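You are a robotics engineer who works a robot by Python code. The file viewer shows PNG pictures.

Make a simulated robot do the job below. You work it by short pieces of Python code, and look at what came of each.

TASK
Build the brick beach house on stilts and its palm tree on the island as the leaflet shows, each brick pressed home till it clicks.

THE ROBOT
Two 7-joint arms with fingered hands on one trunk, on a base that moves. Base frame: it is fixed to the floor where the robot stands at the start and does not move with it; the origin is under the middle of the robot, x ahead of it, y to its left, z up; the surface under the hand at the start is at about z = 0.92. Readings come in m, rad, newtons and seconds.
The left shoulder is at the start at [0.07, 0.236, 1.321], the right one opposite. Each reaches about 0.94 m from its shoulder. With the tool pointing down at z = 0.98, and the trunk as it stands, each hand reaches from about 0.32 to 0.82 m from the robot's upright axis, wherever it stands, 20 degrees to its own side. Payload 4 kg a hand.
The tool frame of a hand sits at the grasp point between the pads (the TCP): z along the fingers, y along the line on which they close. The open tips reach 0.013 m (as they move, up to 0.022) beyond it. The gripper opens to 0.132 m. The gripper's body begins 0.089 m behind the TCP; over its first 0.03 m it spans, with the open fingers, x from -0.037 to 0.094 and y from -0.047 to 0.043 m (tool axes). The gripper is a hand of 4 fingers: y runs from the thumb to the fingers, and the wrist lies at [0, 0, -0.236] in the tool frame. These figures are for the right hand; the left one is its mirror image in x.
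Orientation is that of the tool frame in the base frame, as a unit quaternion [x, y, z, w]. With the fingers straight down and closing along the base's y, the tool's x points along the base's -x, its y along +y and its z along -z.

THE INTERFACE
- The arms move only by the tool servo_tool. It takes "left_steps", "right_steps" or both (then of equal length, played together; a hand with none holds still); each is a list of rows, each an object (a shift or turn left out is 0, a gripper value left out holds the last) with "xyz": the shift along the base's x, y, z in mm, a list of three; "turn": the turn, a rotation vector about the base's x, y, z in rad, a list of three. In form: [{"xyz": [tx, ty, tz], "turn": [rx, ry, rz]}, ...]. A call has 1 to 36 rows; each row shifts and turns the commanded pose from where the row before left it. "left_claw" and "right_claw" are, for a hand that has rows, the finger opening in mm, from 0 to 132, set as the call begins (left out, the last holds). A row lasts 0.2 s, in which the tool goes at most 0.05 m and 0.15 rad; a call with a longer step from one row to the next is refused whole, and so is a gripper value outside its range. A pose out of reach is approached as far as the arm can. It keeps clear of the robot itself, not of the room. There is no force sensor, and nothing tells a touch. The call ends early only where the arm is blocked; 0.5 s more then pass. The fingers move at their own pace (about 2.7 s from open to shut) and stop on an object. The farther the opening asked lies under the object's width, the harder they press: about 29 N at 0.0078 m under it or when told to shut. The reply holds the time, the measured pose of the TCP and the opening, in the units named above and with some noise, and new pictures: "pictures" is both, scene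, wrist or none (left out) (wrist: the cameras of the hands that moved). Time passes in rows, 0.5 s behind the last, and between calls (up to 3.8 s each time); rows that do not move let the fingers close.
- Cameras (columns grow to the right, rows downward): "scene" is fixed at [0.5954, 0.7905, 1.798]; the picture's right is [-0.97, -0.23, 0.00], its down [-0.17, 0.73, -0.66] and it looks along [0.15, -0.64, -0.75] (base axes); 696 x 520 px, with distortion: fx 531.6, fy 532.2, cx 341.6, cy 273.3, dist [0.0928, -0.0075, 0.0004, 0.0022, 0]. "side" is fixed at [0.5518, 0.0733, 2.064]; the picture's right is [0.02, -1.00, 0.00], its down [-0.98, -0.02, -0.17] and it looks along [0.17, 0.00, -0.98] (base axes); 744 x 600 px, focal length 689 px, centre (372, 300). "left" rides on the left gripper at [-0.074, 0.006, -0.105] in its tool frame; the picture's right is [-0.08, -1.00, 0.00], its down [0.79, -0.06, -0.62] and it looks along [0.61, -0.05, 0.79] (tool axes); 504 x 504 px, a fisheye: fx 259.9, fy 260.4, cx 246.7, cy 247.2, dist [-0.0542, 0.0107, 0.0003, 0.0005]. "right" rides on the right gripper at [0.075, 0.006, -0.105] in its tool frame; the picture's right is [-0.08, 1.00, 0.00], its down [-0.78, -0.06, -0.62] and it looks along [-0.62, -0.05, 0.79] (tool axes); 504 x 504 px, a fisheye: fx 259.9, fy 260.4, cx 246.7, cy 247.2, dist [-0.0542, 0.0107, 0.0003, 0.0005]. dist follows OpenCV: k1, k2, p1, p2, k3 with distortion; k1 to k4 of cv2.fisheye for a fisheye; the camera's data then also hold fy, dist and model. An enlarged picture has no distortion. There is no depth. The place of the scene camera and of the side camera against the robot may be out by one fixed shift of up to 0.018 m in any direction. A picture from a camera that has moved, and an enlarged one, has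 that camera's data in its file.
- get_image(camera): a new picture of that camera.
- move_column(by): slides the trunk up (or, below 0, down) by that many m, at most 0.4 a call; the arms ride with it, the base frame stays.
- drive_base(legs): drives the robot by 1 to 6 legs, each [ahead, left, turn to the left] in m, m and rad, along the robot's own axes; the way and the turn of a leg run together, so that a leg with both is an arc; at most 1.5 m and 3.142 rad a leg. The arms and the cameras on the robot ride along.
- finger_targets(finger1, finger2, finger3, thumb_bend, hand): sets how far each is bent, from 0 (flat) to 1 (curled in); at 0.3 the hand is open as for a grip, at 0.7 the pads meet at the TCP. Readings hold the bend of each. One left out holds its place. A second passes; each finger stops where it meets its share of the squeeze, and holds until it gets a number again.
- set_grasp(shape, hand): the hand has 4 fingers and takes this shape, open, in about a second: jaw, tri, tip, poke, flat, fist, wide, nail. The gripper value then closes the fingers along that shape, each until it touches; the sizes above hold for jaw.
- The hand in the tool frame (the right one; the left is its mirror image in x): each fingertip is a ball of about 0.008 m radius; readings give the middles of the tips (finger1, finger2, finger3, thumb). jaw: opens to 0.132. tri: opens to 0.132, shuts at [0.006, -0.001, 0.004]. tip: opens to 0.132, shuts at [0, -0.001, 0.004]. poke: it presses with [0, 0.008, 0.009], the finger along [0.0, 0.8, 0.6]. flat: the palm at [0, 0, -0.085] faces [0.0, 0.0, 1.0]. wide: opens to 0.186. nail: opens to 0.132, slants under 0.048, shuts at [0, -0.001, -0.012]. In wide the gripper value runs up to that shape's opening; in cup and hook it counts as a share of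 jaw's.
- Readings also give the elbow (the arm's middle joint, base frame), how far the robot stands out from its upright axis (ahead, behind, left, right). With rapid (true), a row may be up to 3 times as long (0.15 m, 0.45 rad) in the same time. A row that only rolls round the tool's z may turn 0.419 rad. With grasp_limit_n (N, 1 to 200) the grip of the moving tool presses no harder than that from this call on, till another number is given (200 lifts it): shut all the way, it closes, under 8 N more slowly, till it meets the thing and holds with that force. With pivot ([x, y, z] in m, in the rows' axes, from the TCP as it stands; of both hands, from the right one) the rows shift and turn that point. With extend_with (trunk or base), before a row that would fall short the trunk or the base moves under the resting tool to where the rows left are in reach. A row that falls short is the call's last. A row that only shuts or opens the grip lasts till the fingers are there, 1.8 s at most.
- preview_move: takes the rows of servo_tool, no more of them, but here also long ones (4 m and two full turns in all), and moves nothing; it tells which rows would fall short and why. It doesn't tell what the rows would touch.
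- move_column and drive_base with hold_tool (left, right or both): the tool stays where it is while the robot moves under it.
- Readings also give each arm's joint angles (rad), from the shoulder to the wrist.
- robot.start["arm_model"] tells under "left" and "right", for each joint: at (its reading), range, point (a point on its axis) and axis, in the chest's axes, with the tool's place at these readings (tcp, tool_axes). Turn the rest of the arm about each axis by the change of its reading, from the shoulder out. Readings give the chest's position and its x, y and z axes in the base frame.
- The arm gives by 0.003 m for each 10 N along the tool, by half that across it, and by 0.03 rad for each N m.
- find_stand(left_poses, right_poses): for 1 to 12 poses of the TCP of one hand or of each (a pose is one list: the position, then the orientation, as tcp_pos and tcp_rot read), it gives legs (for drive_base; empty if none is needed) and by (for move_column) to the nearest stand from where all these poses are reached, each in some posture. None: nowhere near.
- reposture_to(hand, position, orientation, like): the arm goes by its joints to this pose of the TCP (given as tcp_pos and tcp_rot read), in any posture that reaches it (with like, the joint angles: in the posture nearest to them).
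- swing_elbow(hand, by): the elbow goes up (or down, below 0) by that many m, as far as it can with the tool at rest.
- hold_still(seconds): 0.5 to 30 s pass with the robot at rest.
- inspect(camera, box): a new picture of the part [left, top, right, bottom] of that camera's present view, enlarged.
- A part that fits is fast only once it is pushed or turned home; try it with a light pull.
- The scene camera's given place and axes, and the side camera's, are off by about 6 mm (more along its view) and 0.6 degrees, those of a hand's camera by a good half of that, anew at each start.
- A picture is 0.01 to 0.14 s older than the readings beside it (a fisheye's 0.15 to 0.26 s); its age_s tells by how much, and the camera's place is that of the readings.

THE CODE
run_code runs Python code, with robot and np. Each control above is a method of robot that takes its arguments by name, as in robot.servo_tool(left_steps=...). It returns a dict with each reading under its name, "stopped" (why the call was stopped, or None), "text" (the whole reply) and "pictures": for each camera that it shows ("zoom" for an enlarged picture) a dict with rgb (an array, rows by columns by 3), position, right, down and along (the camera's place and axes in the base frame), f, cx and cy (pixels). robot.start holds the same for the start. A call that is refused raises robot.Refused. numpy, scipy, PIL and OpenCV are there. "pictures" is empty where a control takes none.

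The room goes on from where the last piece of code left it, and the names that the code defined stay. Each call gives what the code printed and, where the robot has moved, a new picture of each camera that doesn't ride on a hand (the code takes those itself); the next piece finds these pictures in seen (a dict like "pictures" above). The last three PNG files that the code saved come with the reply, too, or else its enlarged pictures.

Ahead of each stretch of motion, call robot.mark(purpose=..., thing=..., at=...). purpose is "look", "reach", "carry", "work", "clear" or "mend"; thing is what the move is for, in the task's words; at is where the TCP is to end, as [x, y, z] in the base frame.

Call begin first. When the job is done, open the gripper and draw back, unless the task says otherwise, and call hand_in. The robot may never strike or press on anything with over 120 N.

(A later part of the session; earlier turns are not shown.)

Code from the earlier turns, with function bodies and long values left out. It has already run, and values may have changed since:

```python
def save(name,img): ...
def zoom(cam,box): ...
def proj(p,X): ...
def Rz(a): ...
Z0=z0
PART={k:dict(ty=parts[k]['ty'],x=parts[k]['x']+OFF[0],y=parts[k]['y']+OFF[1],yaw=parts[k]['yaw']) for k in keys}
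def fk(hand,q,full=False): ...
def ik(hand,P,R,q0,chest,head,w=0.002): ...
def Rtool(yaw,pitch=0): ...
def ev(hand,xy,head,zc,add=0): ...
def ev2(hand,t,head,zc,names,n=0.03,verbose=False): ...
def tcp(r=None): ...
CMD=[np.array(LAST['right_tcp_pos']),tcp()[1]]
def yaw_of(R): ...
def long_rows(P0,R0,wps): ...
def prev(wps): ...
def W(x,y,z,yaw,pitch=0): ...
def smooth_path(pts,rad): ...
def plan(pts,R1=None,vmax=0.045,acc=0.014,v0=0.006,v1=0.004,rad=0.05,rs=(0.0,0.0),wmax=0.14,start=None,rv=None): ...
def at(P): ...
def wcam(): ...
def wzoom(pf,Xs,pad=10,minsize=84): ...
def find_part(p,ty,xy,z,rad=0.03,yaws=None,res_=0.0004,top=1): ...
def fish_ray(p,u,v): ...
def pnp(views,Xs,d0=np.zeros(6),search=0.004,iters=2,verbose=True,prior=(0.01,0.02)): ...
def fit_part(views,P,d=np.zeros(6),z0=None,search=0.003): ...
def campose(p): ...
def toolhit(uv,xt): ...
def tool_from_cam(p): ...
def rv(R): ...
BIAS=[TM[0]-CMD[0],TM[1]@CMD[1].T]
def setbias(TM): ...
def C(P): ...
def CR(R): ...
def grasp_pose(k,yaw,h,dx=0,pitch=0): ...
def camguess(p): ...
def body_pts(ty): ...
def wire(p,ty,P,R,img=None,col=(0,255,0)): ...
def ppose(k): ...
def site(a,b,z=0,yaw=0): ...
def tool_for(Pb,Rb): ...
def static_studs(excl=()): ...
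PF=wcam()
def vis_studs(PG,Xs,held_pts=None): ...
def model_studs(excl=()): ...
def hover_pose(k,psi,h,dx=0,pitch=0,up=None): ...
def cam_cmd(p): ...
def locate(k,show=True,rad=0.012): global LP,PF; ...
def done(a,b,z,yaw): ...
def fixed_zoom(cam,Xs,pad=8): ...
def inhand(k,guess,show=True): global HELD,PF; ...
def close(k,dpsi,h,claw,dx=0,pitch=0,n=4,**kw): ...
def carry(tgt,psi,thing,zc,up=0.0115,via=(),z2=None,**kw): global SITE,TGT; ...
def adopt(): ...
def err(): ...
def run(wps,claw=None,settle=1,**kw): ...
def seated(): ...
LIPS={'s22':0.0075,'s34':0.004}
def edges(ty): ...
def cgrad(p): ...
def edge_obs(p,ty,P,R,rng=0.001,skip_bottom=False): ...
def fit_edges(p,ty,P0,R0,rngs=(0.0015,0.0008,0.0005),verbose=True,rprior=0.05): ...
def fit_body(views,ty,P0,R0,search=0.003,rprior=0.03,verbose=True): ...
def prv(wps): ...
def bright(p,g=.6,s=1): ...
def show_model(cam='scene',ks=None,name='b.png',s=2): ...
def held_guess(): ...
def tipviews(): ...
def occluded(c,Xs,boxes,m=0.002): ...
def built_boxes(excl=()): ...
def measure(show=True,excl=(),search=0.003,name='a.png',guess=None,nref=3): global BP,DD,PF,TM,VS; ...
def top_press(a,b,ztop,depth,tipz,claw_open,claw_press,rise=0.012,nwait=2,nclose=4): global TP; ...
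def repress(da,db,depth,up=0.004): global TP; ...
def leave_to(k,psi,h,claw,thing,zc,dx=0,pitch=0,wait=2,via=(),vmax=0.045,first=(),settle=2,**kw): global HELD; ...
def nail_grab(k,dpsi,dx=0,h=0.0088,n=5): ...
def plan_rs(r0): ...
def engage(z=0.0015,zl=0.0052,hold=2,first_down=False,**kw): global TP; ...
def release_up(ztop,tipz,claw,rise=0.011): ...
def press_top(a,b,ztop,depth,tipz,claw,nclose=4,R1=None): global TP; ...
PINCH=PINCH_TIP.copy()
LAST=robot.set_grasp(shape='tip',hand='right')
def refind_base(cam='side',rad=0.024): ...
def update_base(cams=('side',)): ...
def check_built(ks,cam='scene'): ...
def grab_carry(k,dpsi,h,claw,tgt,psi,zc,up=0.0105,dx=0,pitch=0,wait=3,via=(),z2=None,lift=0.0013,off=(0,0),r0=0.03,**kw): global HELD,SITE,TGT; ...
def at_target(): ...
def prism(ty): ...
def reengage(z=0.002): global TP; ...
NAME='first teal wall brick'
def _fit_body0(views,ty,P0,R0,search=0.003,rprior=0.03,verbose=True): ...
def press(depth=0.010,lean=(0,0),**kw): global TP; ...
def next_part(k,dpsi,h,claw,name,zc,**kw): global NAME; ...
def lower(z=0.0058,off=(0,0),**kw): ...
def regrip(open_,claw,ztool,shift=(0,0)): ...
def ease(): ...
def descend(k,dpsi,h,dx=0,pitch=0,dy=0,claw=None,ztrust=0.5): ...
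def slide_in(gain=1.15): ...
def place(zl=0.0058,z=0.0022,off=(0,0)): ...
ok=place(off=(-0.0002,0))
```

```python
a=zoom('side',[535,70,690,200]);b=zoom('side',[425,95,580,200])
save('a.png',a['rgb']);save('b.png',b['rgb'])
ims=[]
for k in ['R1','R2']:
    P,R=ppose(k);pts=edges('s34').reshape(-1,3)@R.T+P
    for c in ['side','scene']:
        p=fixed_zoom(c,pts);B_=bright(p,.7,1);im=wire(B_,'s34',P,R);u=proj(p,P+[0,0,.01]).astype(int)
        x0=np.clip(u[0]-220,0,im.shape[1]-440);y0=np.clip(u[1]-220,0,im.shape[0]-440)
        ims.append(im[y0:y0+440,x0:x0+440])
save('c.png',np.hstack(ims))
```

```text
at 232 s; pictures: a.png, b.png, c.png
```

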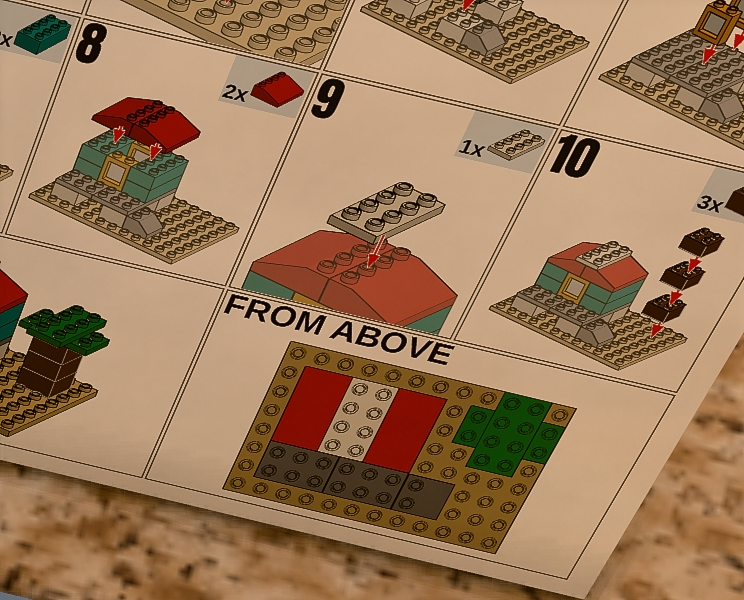

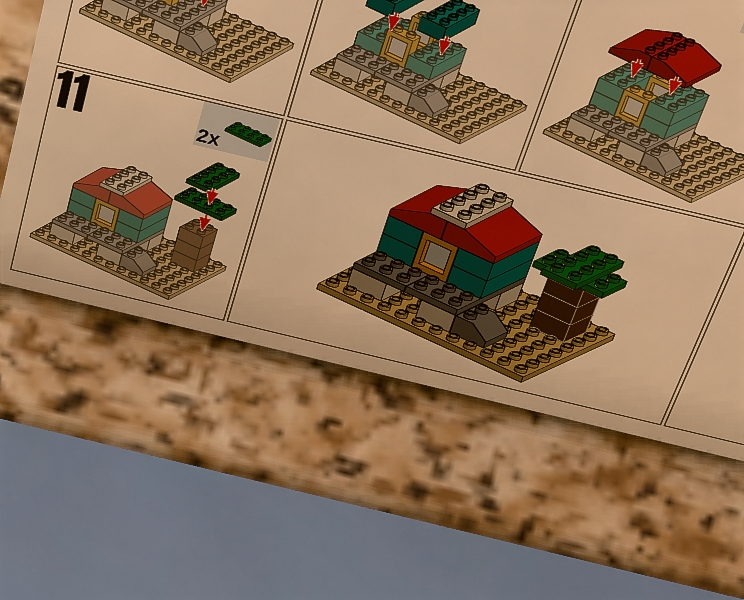

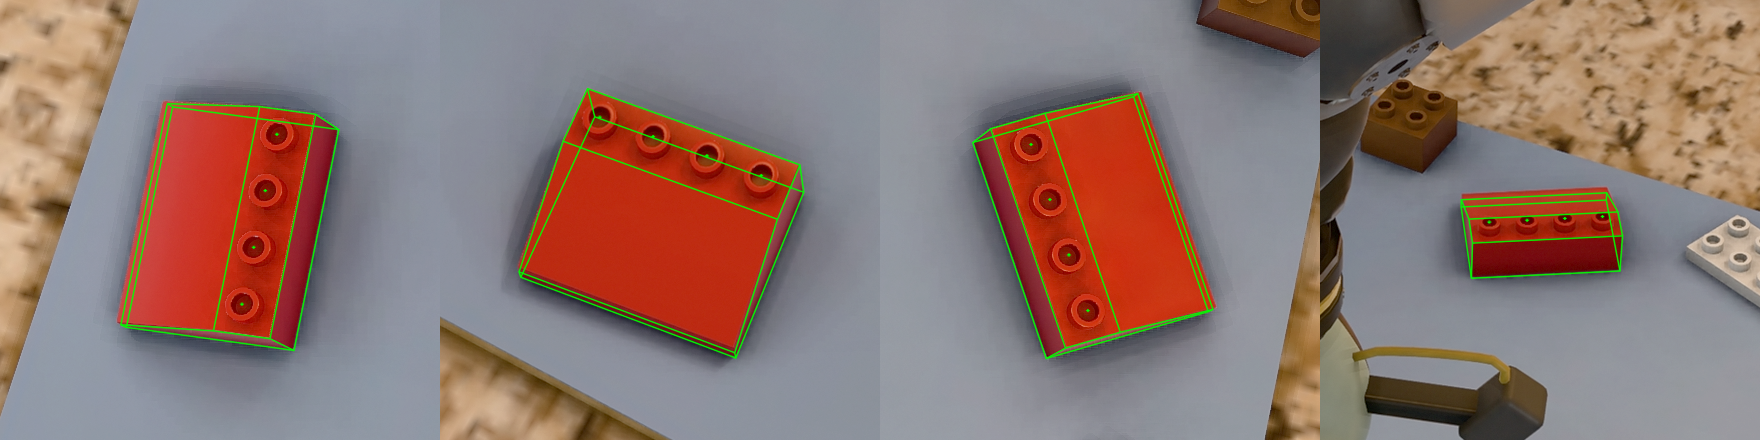

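```python
for lip in [0.0064,0.0075,0.0085]:
    LIPS['s34']=lip
    for k,c in [('R1','scene'),('R2','scene'),('R1','side')]:
        P,R=ppose(k);p=fixed_zoom(c,edges('s34').reshape(-1,3)@R.T+P)
        print(lip,k,c,end=' ');o=fit_edges(p,'s34',P,R)
LIPS['s34']=0.0075
here=(CMD[0]+[0,0,0.05],CMD[1])
for k,y in [('R1',83.2),('R1',-96.8),('R2',-72.9),('R2',107.1)]:
    x_,y_=PART[k]['x'],PART[k]['y']
    print(k,y,prv([here,W(x_,y_,Z0+.11,y),W(x_,y_,Z0+.012,y)])[:500])
print(LAST['right_joints'] if 'right_joints' in LAST else [k for k in LAST.keys()])
```

```text
0.0064 R1 scene edges: studs 4 pts 293 inl 1.0 per edge {0: -0.0, 2: -0.2, 5: -0.1, 6: -0.1, 7: -0.1, 8: 0.1, 10: -0.1, 11: -0.0, 12: 0.2}
0.0064 R2 scene edges: studs 4 pts 201 inl 1.0 per edge {2: -0.1, 3: -0.1, 4: -0.0, 6: -0.0, 7: 0.1, 10: 0.0, 12: 0.0, 14: 0.0}
0.0064 R1 side edges: studs 4 pts 212 inl 1.0 per edge {2: -0.1, 3: -0.0, 4: 0.0, 6: -0.2, 7: 0.1, 10: -0.1, 12: 0.0, 14: 0.3}
0.0075 R1 scene edges: studs 4 pts 306 inl 1.0 per edge {0: 0.0, 2: -0.0, 5: 0.1, 6: -0.0, 7: 0.0, 8: -0.1, 10: 0.0, 11: -0.0, 12: -0.1, 13: 0.1, 14: 0.4}
0.0075 R2 scene edges: studs 4 pts 175 inl 1.0 per edge {2: -0.0, 3: -0.3, 4: -0.0, 6: -0.0, 7: 0.0, 10: -0.0, 12: 0.0, 14: -0.0}
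0.0075 R1 side edges: studs 4 pts 212 inl 1.0 per edge {2: -0.1, 3: -0.2, 4: -0.1, 6: -0.2, 7: -0.0, 10: -0.1, 12: 0.1, 14: 0.1}
0.0085 R1 scene edges: studs 4 pts 294 inl 1.0 per edge {0: 0.1, 2: 0.1, 5: 0.3, 6: 0.0, 7: 0.1, 8: -0.1, 10: 0.1, 11: -0.0, 12: -0.4, 13: 0.1, 14: 0.3}
0.0085 R2 scene edges: studs 4 pts 168 inl 1.0 per edge {2: 0.1, 4: 0.1, 6: -0.0, 7: 0.0, 10: -0.0, 12: 0.0, 14: -0.1}
0.0085 R1 side edges: studs 4 pts 204 inl 1.0 per edge {2: -0.1, 3: -0.4, 4: -0.1, 6: -0.3, 7: -0.1, 10: -0.2, 12: 0.1, 14: -0.1}
R1 83.2 every row is in reach

R1 -96.8 every row is in reach

R2 -72.9 every row is in reach

R2 107.1 every row is in reach

['stopped', 'text', 'clock', 'left_tcp_pos', 'left_tcp_rot', 'left_grip_width', 'left_shape', 'left_bend', 'left_fingertips', 'left_joint angles', 'left_elbow', 'right_tcp_pos', 'right_tcp_rot', 'right_grip_width', 'right_shape', 'right_bend', 'right_fingertips', 'right_joint angles', 'right_elbow', "right joints allow a turn about the tool's z of", 'trunk travel left (down, up)', 'robot x, y, heading', 'stands out', 'chest position', 'chest axes', 'pictures']
at 232 s; pictures: scene, side, 900_zoom.png, 901_zoom.png, 902_zoom.png
```

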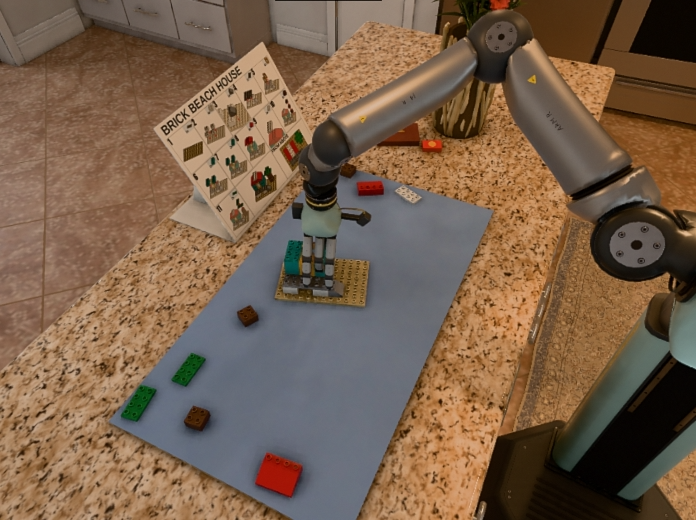

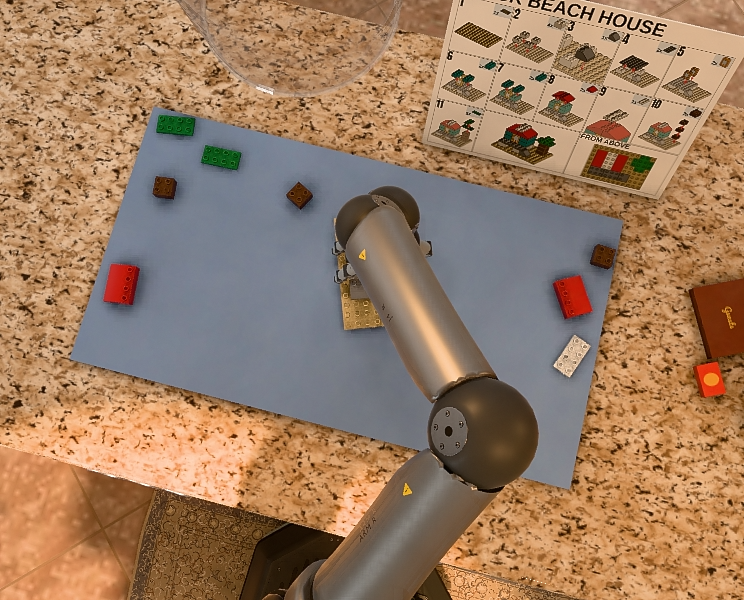

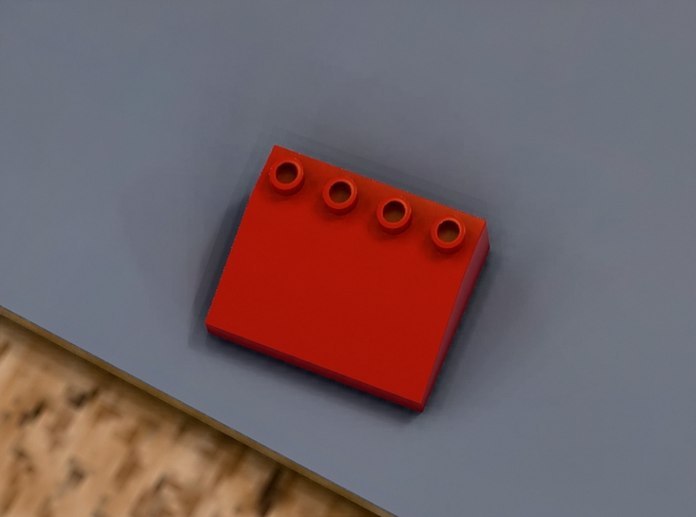

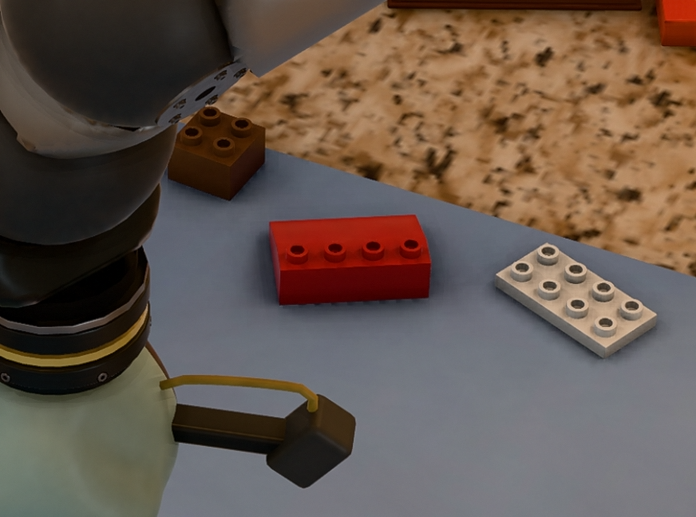

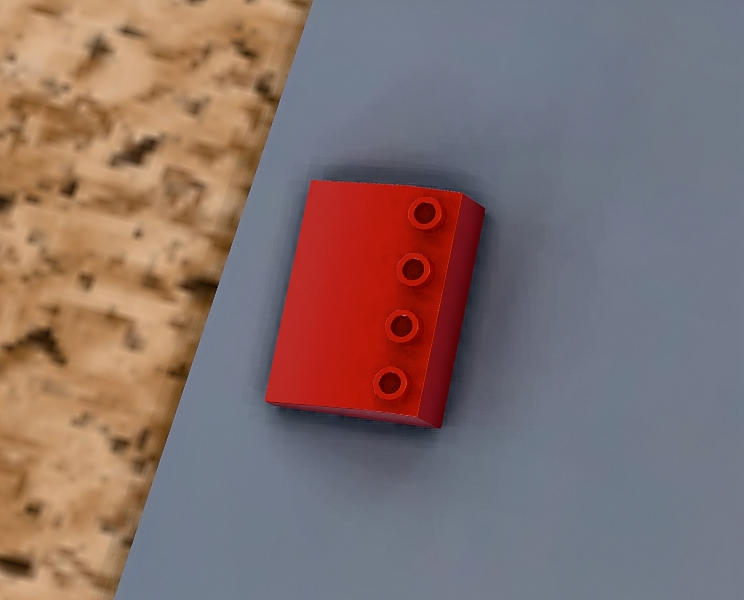

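```python
print(next_part('R2',-np.pi/2,0.0125,78,'far red roof slope',0.12,z2=Z0+0.09,dx=0.001))
```

```text
t=233.3 rows 2   meas-cmd mm [-0.9 -0.6  1.6] deg [ 0.21 -0.03 -0.16] w 0.0583 tips [0.0003, 0.0363, 0.0038] [-0.0004, -0.0386, 0.0029]
t=237.8 rows 19   meas-cmd mm [-0.9 -1.  -1.7] deg [-0.16 -0.02  0.29] w 0.0779 tips [-0.0002, 0.0472, 0.0048] [0.0008, -0.0491, 0.002]
body n 4 rms px 0.05
R2 score 0.3 seen-map mm [ 1.5 -1.9  0.8] yaw 0.1
base n 163 moved mm [ 0.15 -0.25] deg 0.04 rms 0.15
True
at 238 s; pictures: scene, side, a.png
```

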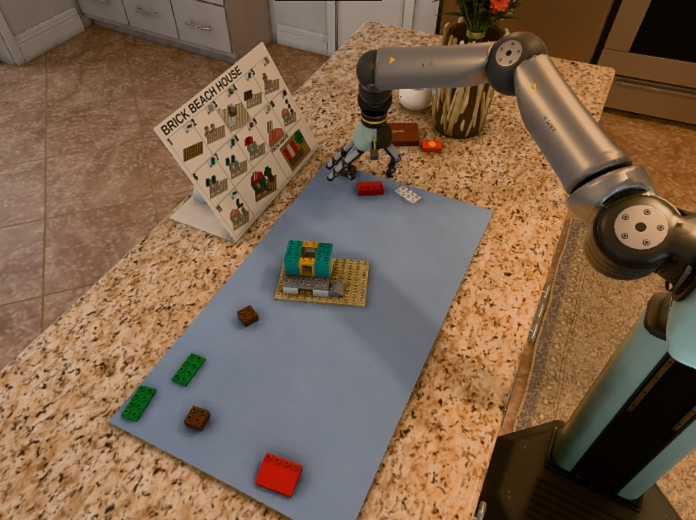

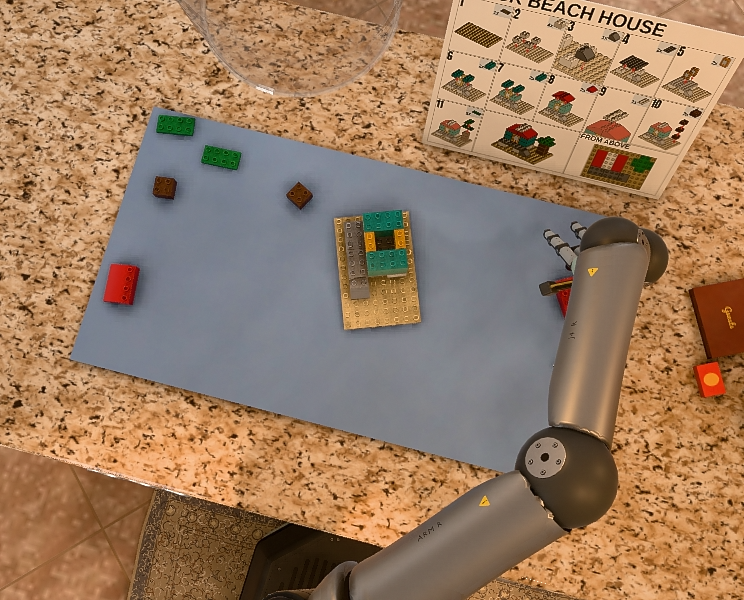

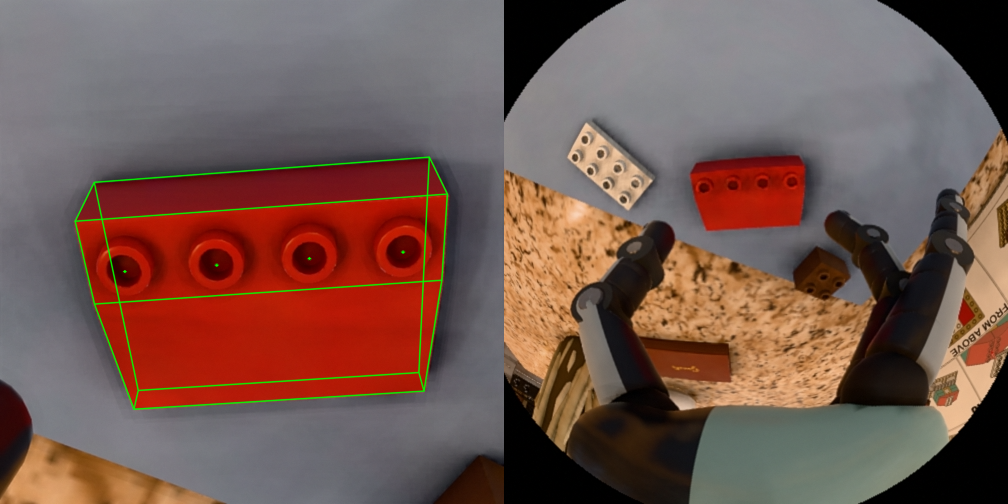

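```python
qs=check_built(['T1','T3','Y1','Y2'])
print(descend('R2',-np.pi/2,0.0125,dx=0.001))
G,GR=grasp_pose('R2',PART['R2']['yaw']-np.pi/2,0.0125,0.001);print(((C(G)-CMD[0])*1000).round(1),PINCH)
```

```text
T1 n 8 dz min/max 0.02 0.1 mean [-0.04  0.06  0.06]
T3 n 8 dz min/max -0.02 0.1 mean [-0.02  0.01  0.03]
Y1 n 2 dz min/max 0.05 0.07 mean [-0.06  0.03  0.06]
Y2 n 2 dz min/max 0.01 0.08 mean [-0.09 -0.    0.04]
t=238.9 rows 5   meas-cmd mm [ 0.3  1.  -1.7] deg [ 0.23 -0.03  0.22] w 0.0779 tips [-0.0002, 0.0472, 0.0048] [0.0008, -0.0491, 0.002]
body n 4 rms px 0.07
R2 score 0.28 seen-map mm [-0.4 -0.6 -3.2] yaw -0.06
True
[-0.4 -0.6 -1.6] [ 0.     -0.001   0.0045]
at 239 s; pictures: scene, side, a.png
```

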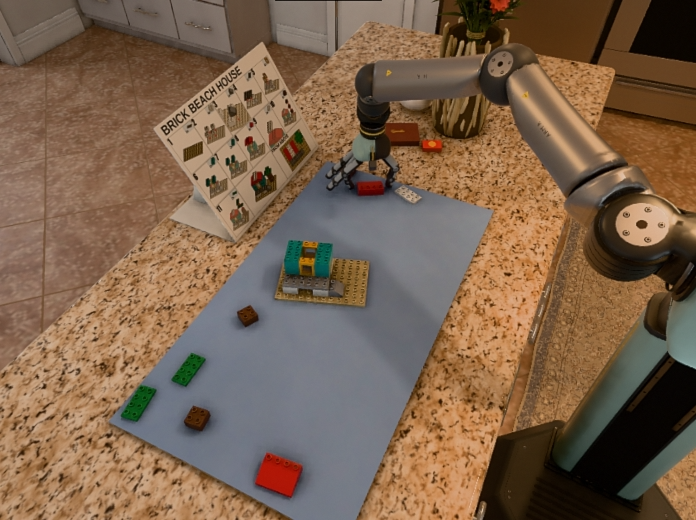

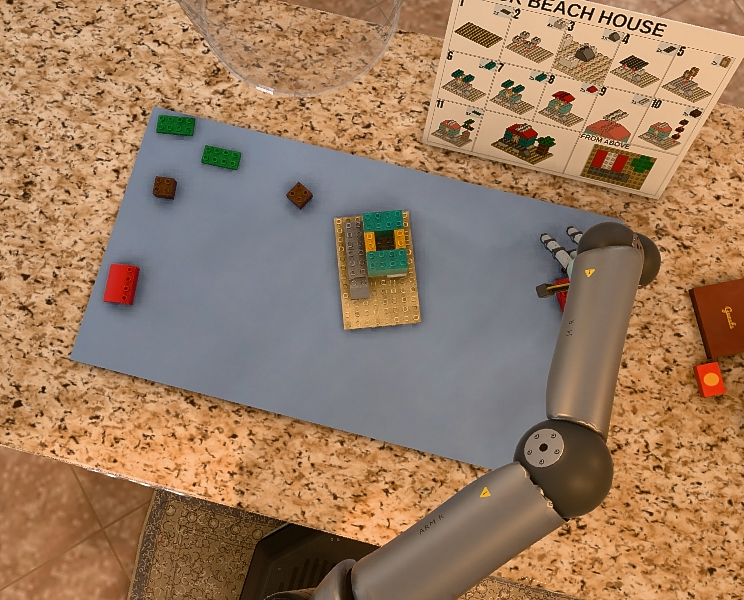

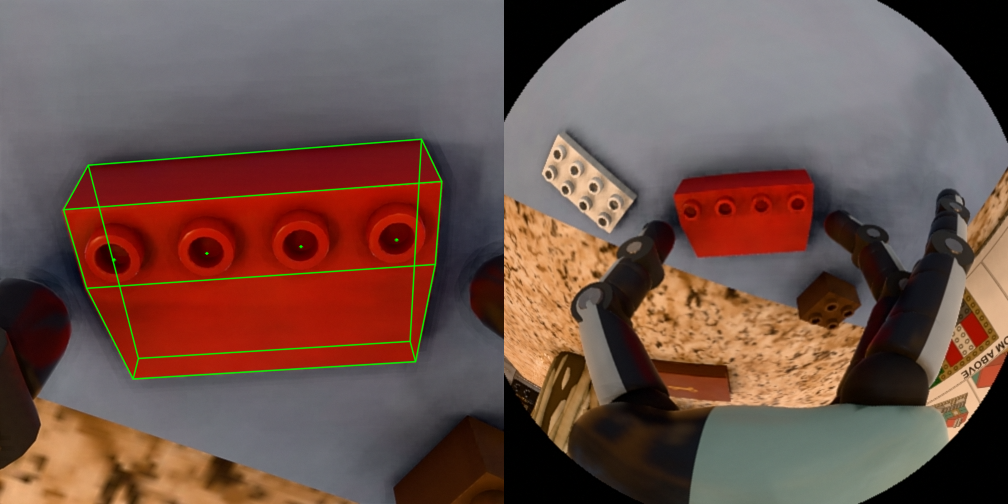

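```python
locate('R2')
G,GR=grasp_pose('R2',PART['R2']['yaw']-np.pi/2,0.0125,0.001);print(((C(G)-CMD[0])*1000).round(1),BIAS[0])
```

```text
body n 4 rms px 0.06
R2 score 0.3 seen-map mm [-0.  -0.  -1.6] yaw -0.08
[-0.5 -0.6 -3.2] [-0.001   0.0008  0.0029]
at 239 s; pictures: a.png
```

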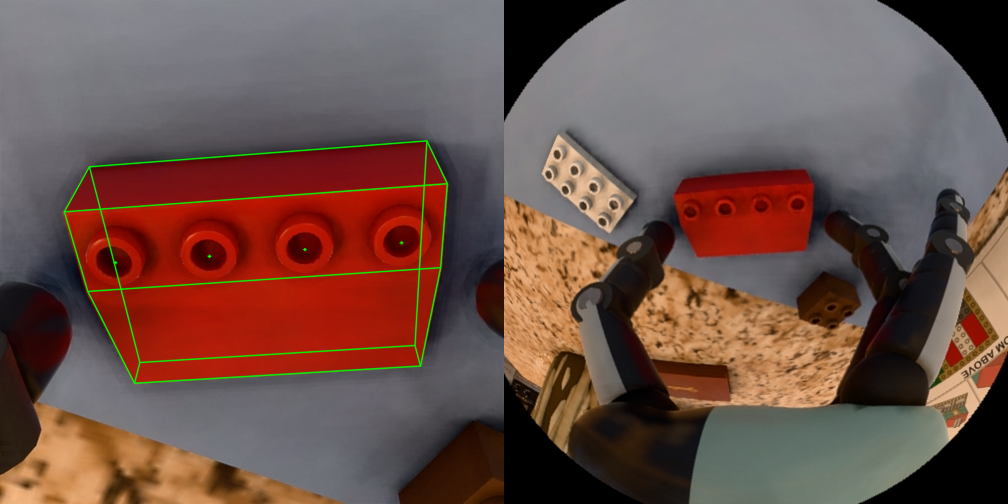

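```python
print({k:v for k,v in PF.items() if k in('age_s',)})
LAST=robot.hold_still(seconds=0.5);print((tcp()[0]-CMD[0])*1000)
locate('R2');print(PF.get('age_s'))
G,GR=grasp_pose('R2',PART['R2']['yaw']-np.pi/2,0.0125,0.001);print(((C(G)-CMD[0])*1000).round(1),BIAS[0])
```

```text
{'age_s': 0.198}
[ 0.4601  1.0437 -1.3959]
body n 4 rms px 0.05
R2 score 0.28 seen-map mm [-0.2 -0.1  2.9] yaw 0.01
0.175
[-0.7 -0.7 -0.2] [-0.0008  0.0008 -0.    ]
at 239 s; pictures: scene, side, a.png
```

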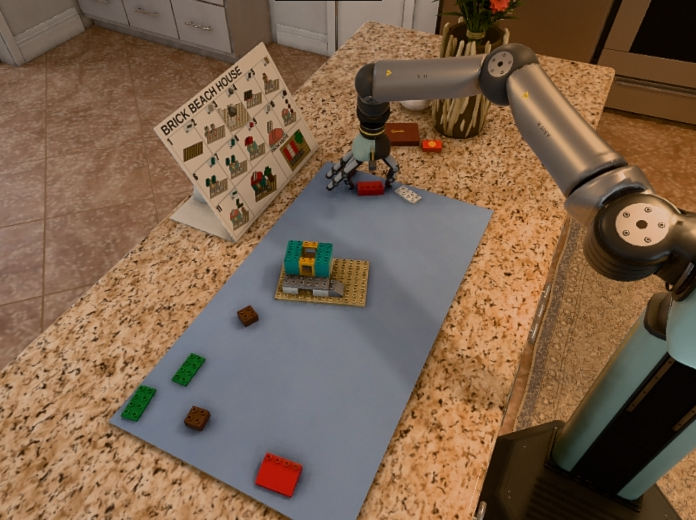

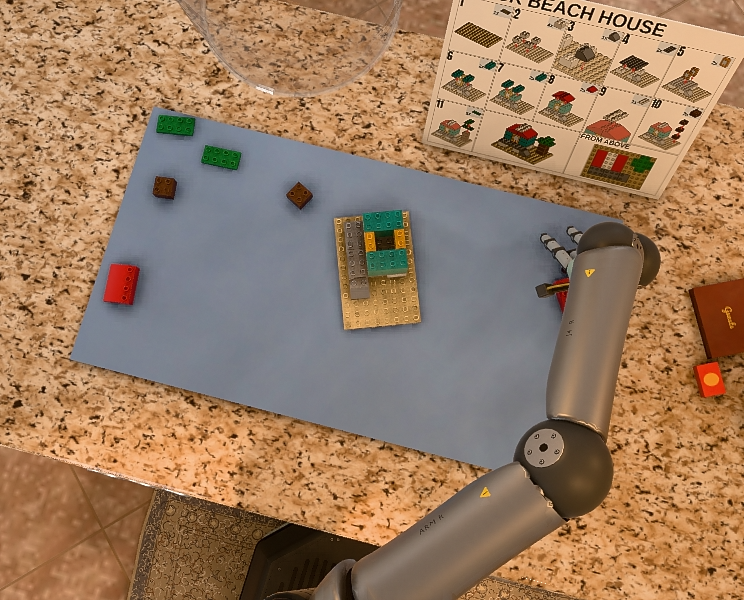

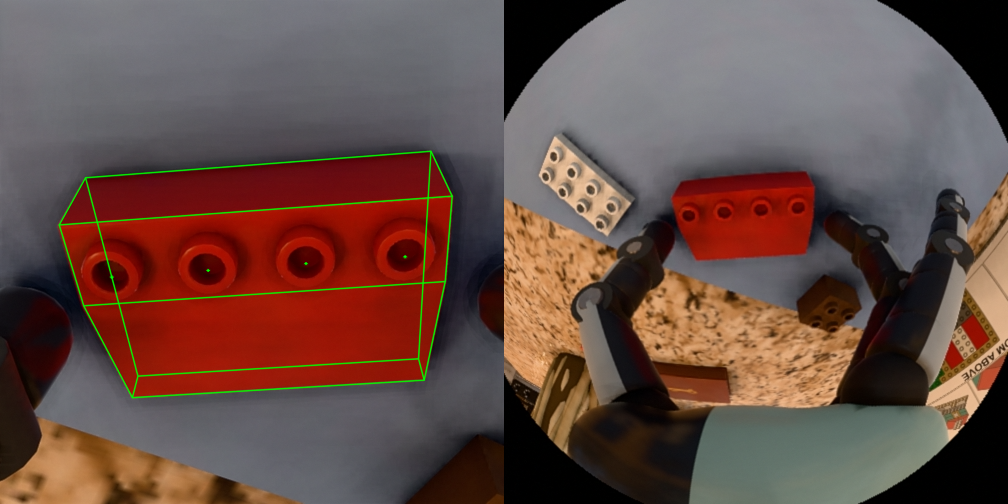

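```python
grab_carry('R2',-np.pi/2,0.0125,52,(0.056,-0.016,0.064),6.6,0.10,z2=0.135,dx=0.001,rad=0.05)
measure(search=0.004)
```

```text
site (0.056, -0.016, 0.064, 90) tool yaw 6.7
t=243.7 rows 21   meas-cmd mm [ 0.4  1.9 -0.7] deg [ 0.21  0.01 -0.25] w 0.057 tips [-0.0006, 0.0361, 0.0058] [0.0005, -0.0389, 0.0036]
pnp n 81 d [ 1.13 -0.99 -0.74 -0.13  0.47  0.2 ] rms 0.55
body n 4 rms px 0.04
ERR mm [-1.    1.74  8.42] deg [ 0.23 -1.21 -0.16] | in tool [ 0.3 -1.5 16.2] | tool-cmd [-1.6  0.3 -1.5]
at 244 s; pictures: scene, side, a.png
```

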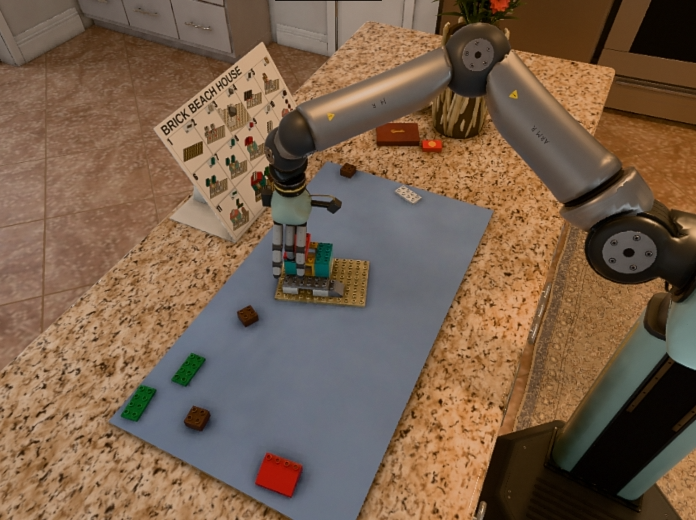

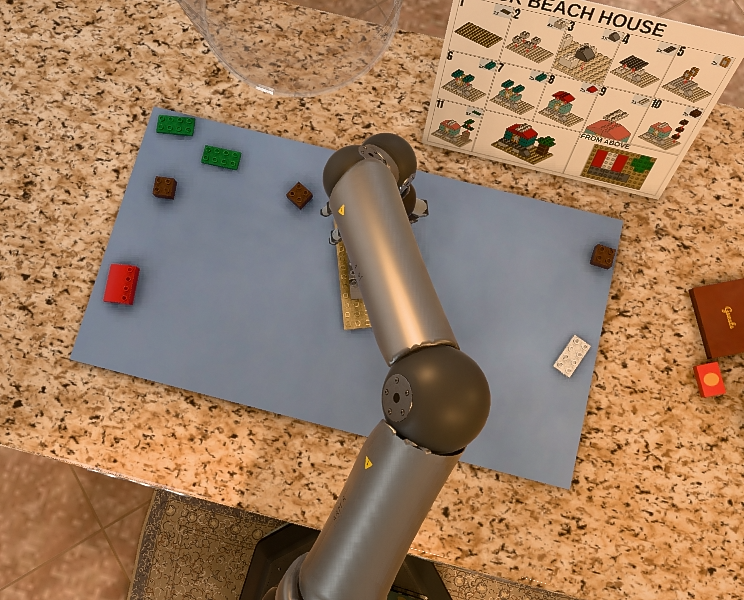

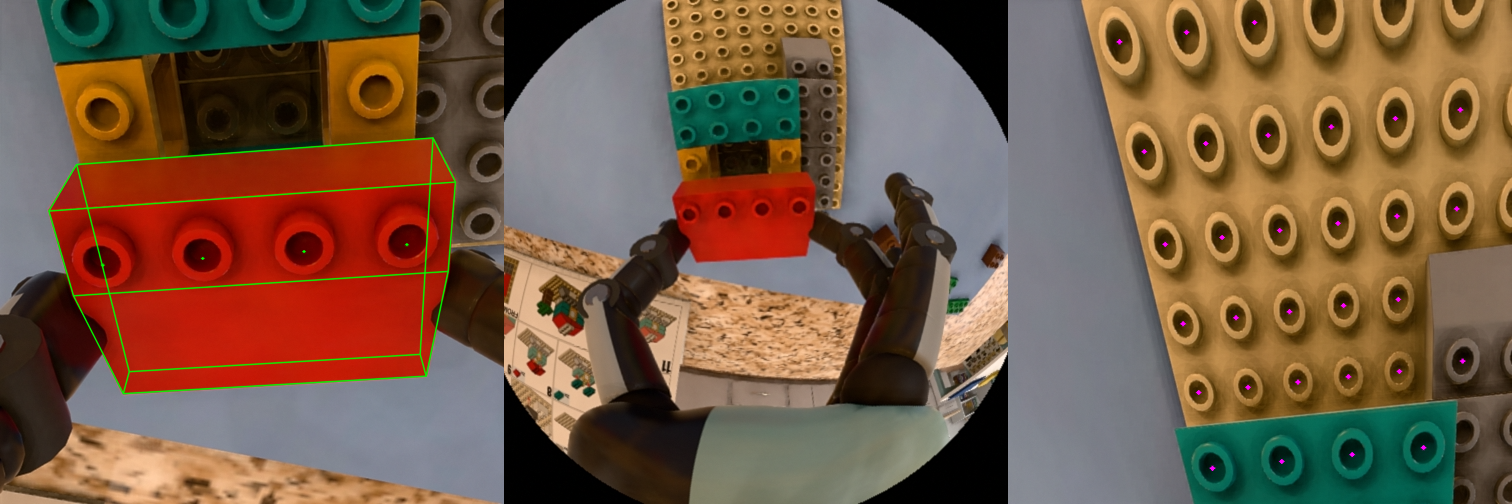

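```python
LSET=np.array([-0.0009,-0.0003,-0.0004])
ok=place();print(ok)
if ok: press(0.015)
```

```text
t=244.9 rows 4   meas-cmd mm [ 0.3  2.7 -0.7] deg [ 0.4  -0.03  0.28] w 0.057 tips [-0.0006, 0.0361, 0.0058] [0.0005, -0.0389, 0.0036]
pnp n 79 d [ 2.16 -1.01 -1.83  0.21  1.05  0.31] rms 0.49
body n 4 rms px 0.07
ERR mm [-0.02  0.14  5.87] deg [ 0.16 -0.16  0.32] | in tool [ 0.3 -1.5 16.1] | tool-cmd [-1.4 -0.1 -0.9]
t=245.6 rows 3   meas-cmd mm [ 0.3 -0.1 -0.1] deg [ 0.01 -0.32  0.03] w 0.057 tips [-0.0006, 0.0361, 0.0058] [0.0005, -0.0389, 0.0036]
pnp n 52 d [ 1.33 -0.26 -0.94 -0.08  1.35 -0.76] rms 0.61
body n 4 rms px 0.04
ERR mm [-0.01 -0.01  3.55] deg [-0.35  0.78 -0.12] | in tool [ 0.5 -1.5 16.1] | tool-cmd [-1.2  0.   0.4]
True
t=247.1 rows 7   meas-cmd mm [-0.9  0.2 11.8] deg [ 0.21 -0.59 -0.09] w 0.0573 tips [0.0003, 0.0356, 0.0042] [0.0005, -0.0389, 0.0036]
pnp n 67 d [ 2.72 -0.35  0.2  -1.31 -0.83  0.33] rms 0.55
body n 4 rms px 0.1
ERR mm [ 0.07 -0.06  0.02] deg [ 0.08 -0.17 -0.08] | in tool [ 0.4 -1.3 13.8] | tool-cmd [-1.3 -0.3 13.2]
at 247 s; pictures: scene, side, a.png
```

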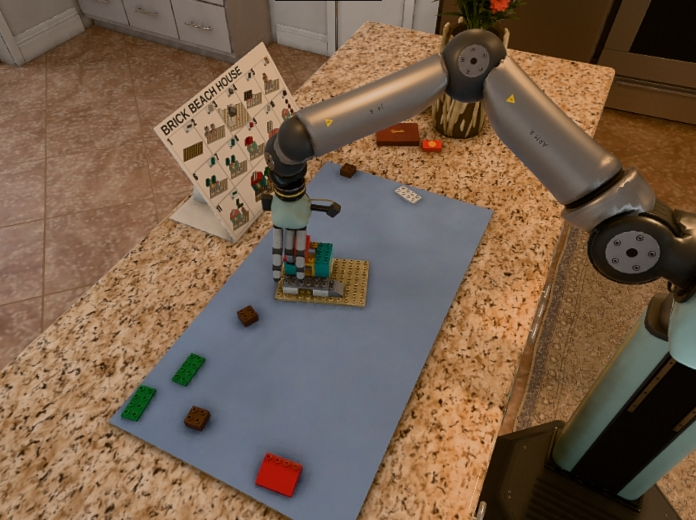

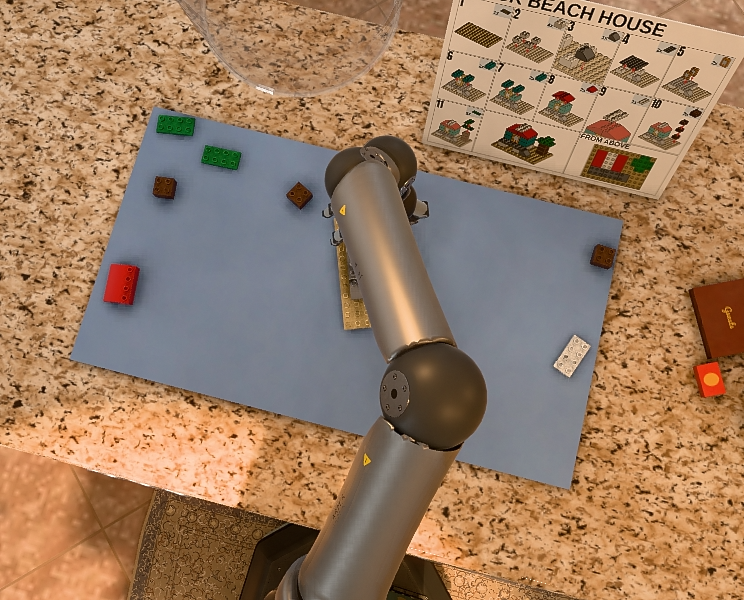

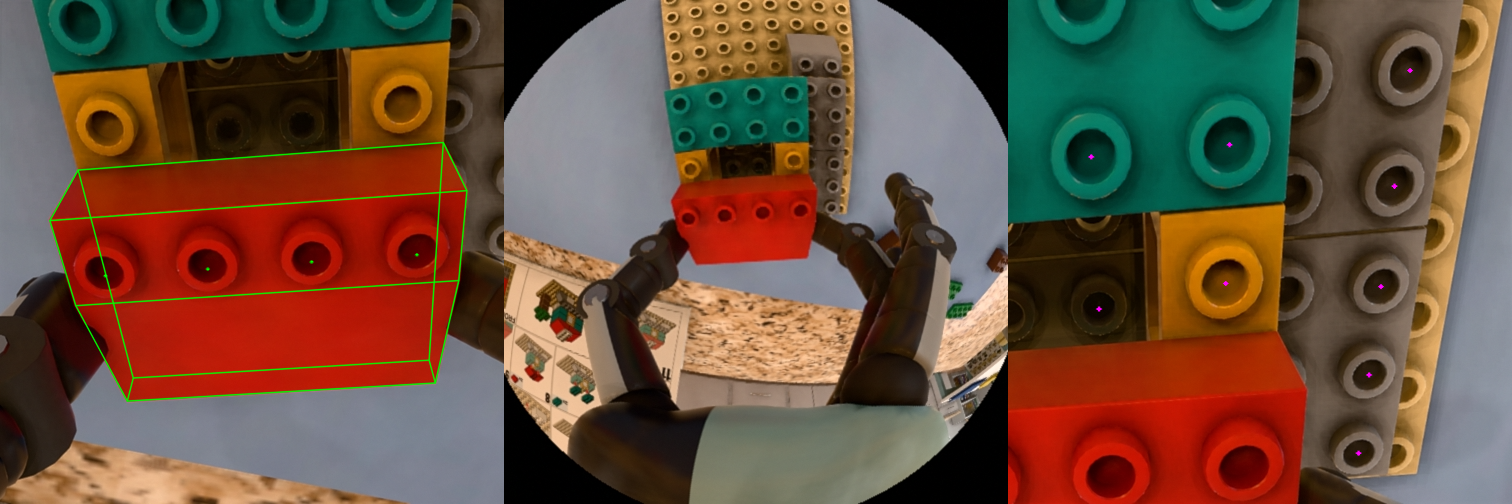

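```python
PART['R1']['yaw']-=2*np.pi
print(next_part('R1',np.pi/2,0.0125,78,'near red roof slope',0.135,z2=Z0+0.09,dx=-0.001,r0=0.04))
qs=check_built(['R2'])
```

```text
t=248.0 rows 2   meas-cmd mm [-0.2 -0.2 -0.1] deg [0.28 0.11 0.02] w 0.058 tips [0.0003, 0.0356, 0.0042] [0.0005, -0.0389, 0.0036]
t=253.7 rows 23   meas-cmd mm [ 0.4  1.  -0.8] deg [0.   0.   0.02] w 0.0782 tips [0.0, 0.0466, 0.0046] [-0.0001, -0.0494, 0.0033]
body n 4 rms px 0.05
R1 score 0.3 seen-map mm [-3.1 -2.7  0.5] yaw 0.0
base n 102 moved mm [-0.14 -0.28] deg -0.14 rms 0.16
True
R2 n 4 dz min/max 0.02 0.08 mean [-0.13  0.04  0.06]
at 254 s; pictures: scene, side, a.png
```

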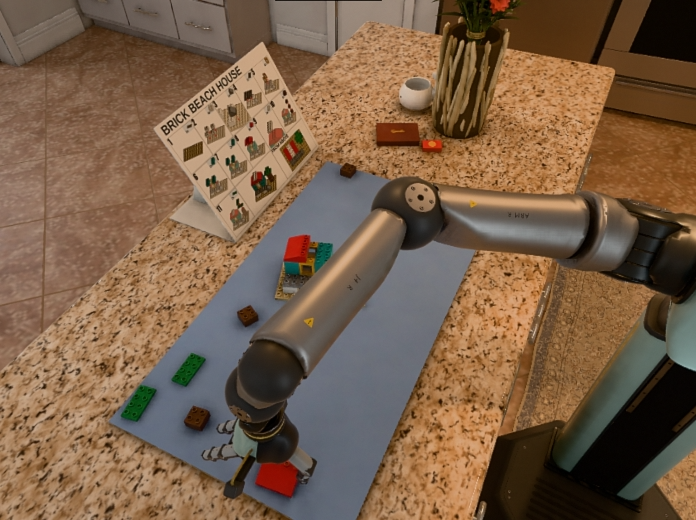

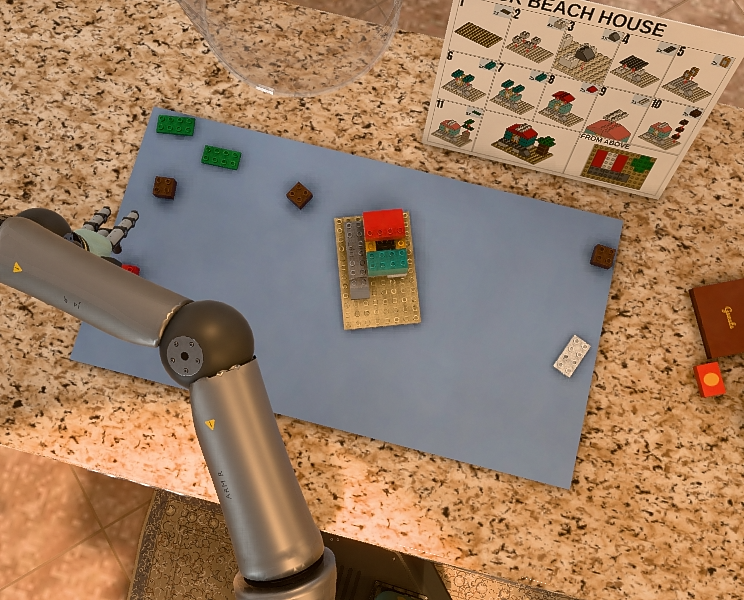

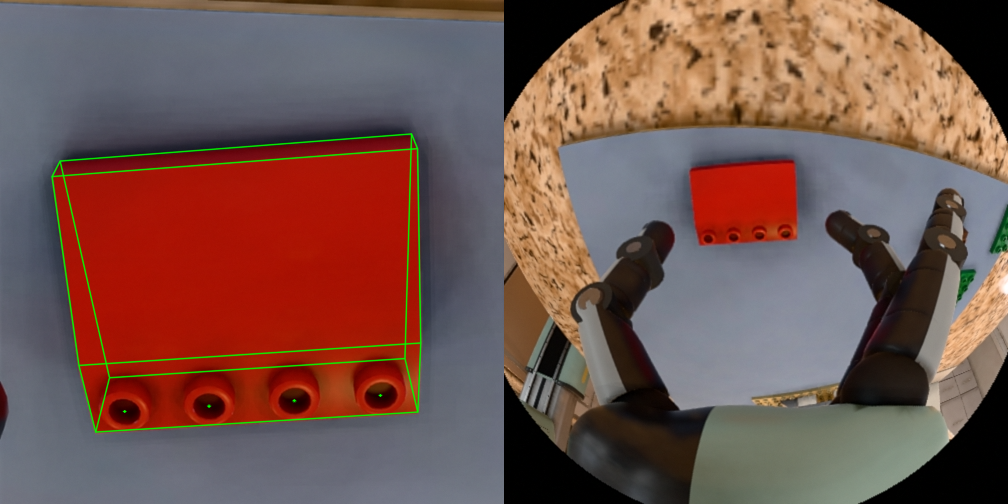

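```python
def descend(k,dpsi,h,dx=0,pitch=0,dy=0,claw=None,ztrust=0.8):
    BIAS[0][2]=0.5*BIAS[0][2]
    G,GR=grasp_pose(k,PART[k]['yaw']+dpsi,h,dx,pitch);G=G+GR[:,1]*dy
    run(plan([C(G)+[0,0,0.018],C(G)],CR(GR),rs=(0,0.01),rad=0.01,vmax=0.012,v1=0.002),claw=claw,settle=2)
    b0=BIAS[0].copy();ok=locate(k)
    BIAS[0][2]=b0[2]+ztrust*(BIAS[0][2]-b0[2])
    G,GR=grasp_pose(k,PART[k]['yaw']+dpsi,h,dx,pitch);d=C(G)-CMD[0];print('left to go',(d*1000).round(1))
    return ok and np.linalg.norm(d)<0.003
ok=descend('R1',np.pi/2,0.0125,dx=-0.001);print(ok)
```

```text
t=255.2 rows 6   meas-cmd mm [ 1.7  0.9 -0.2] deg [-0.12  0.05  0.23] w 0.0782 tips [0.0, 0.0466, 0.0046] [-0.0001, -0.0494, 0.0033]
body n 4 rms px 0.07
R1 score 0.3 seen-map mm [-0.4  1.2 -0.6] yaw -0.02
left to go [-0.4  1.2 -0.5]
True
at 255 s; pictures: scene, side, a.png
```

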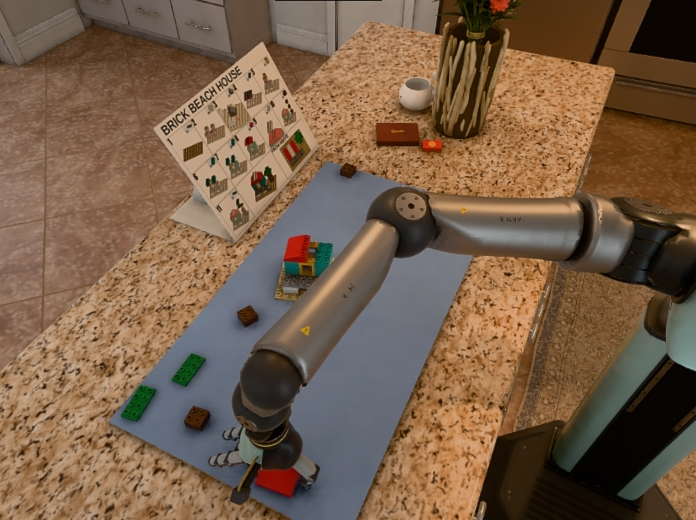

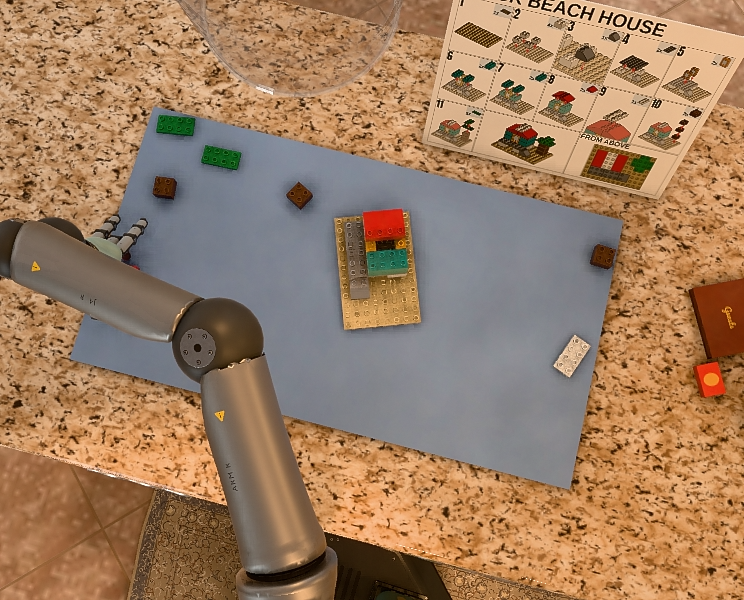

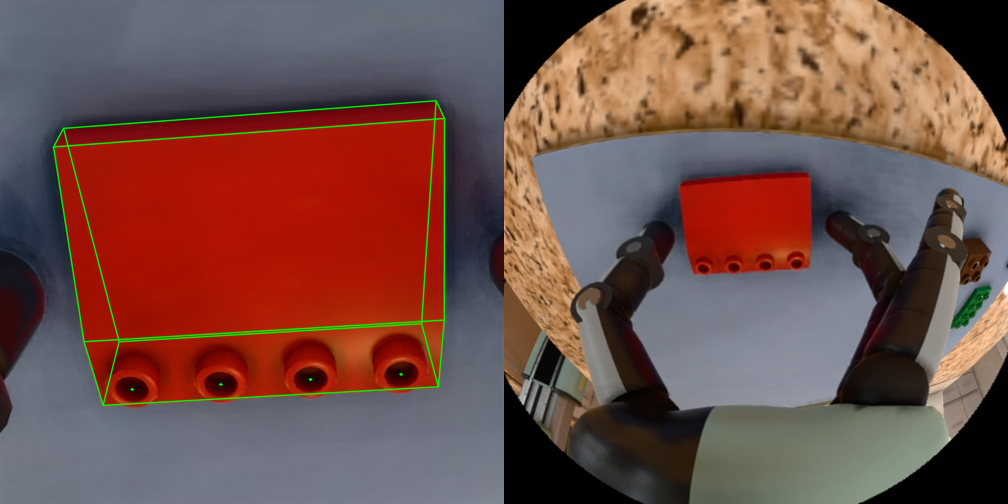

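```python
grab_carry('R1',np.pi/2,0.0125,52,(0.008,-0.016,0.064),6.6,0.11,z2=0.142,dx=-0.001,rad=0.04,off=(-0.004,0),r1=0.05)
measure(search=0.004)
```

```text
site (0.008, -0.016, 0.064, 270) tool yaw 6.7
t=260.1 rows 24   meas-cmd mm [-2.   0.4 -0. ] deg [-0.06  0.07 -0.27] w 0.0572 tips [0.0007, 0.0357, 0.0047] [0.0, -0.039, 0.0031]
pnp n 63 d [ 1.59 -0.4  -1.31 -1.86  0.76  0.4 ] rms 0.36
body n 4 rms px 0.09
ERR mm [-5.49  0.77  8.09] deg [-0.15 -0.17 -0.4 ] | in tool [-1.5 -1.3 17.1] | tool-cmd [-1.8 -0.9 -1. ]
at 260 s; pictures: scene, side, a.png
```

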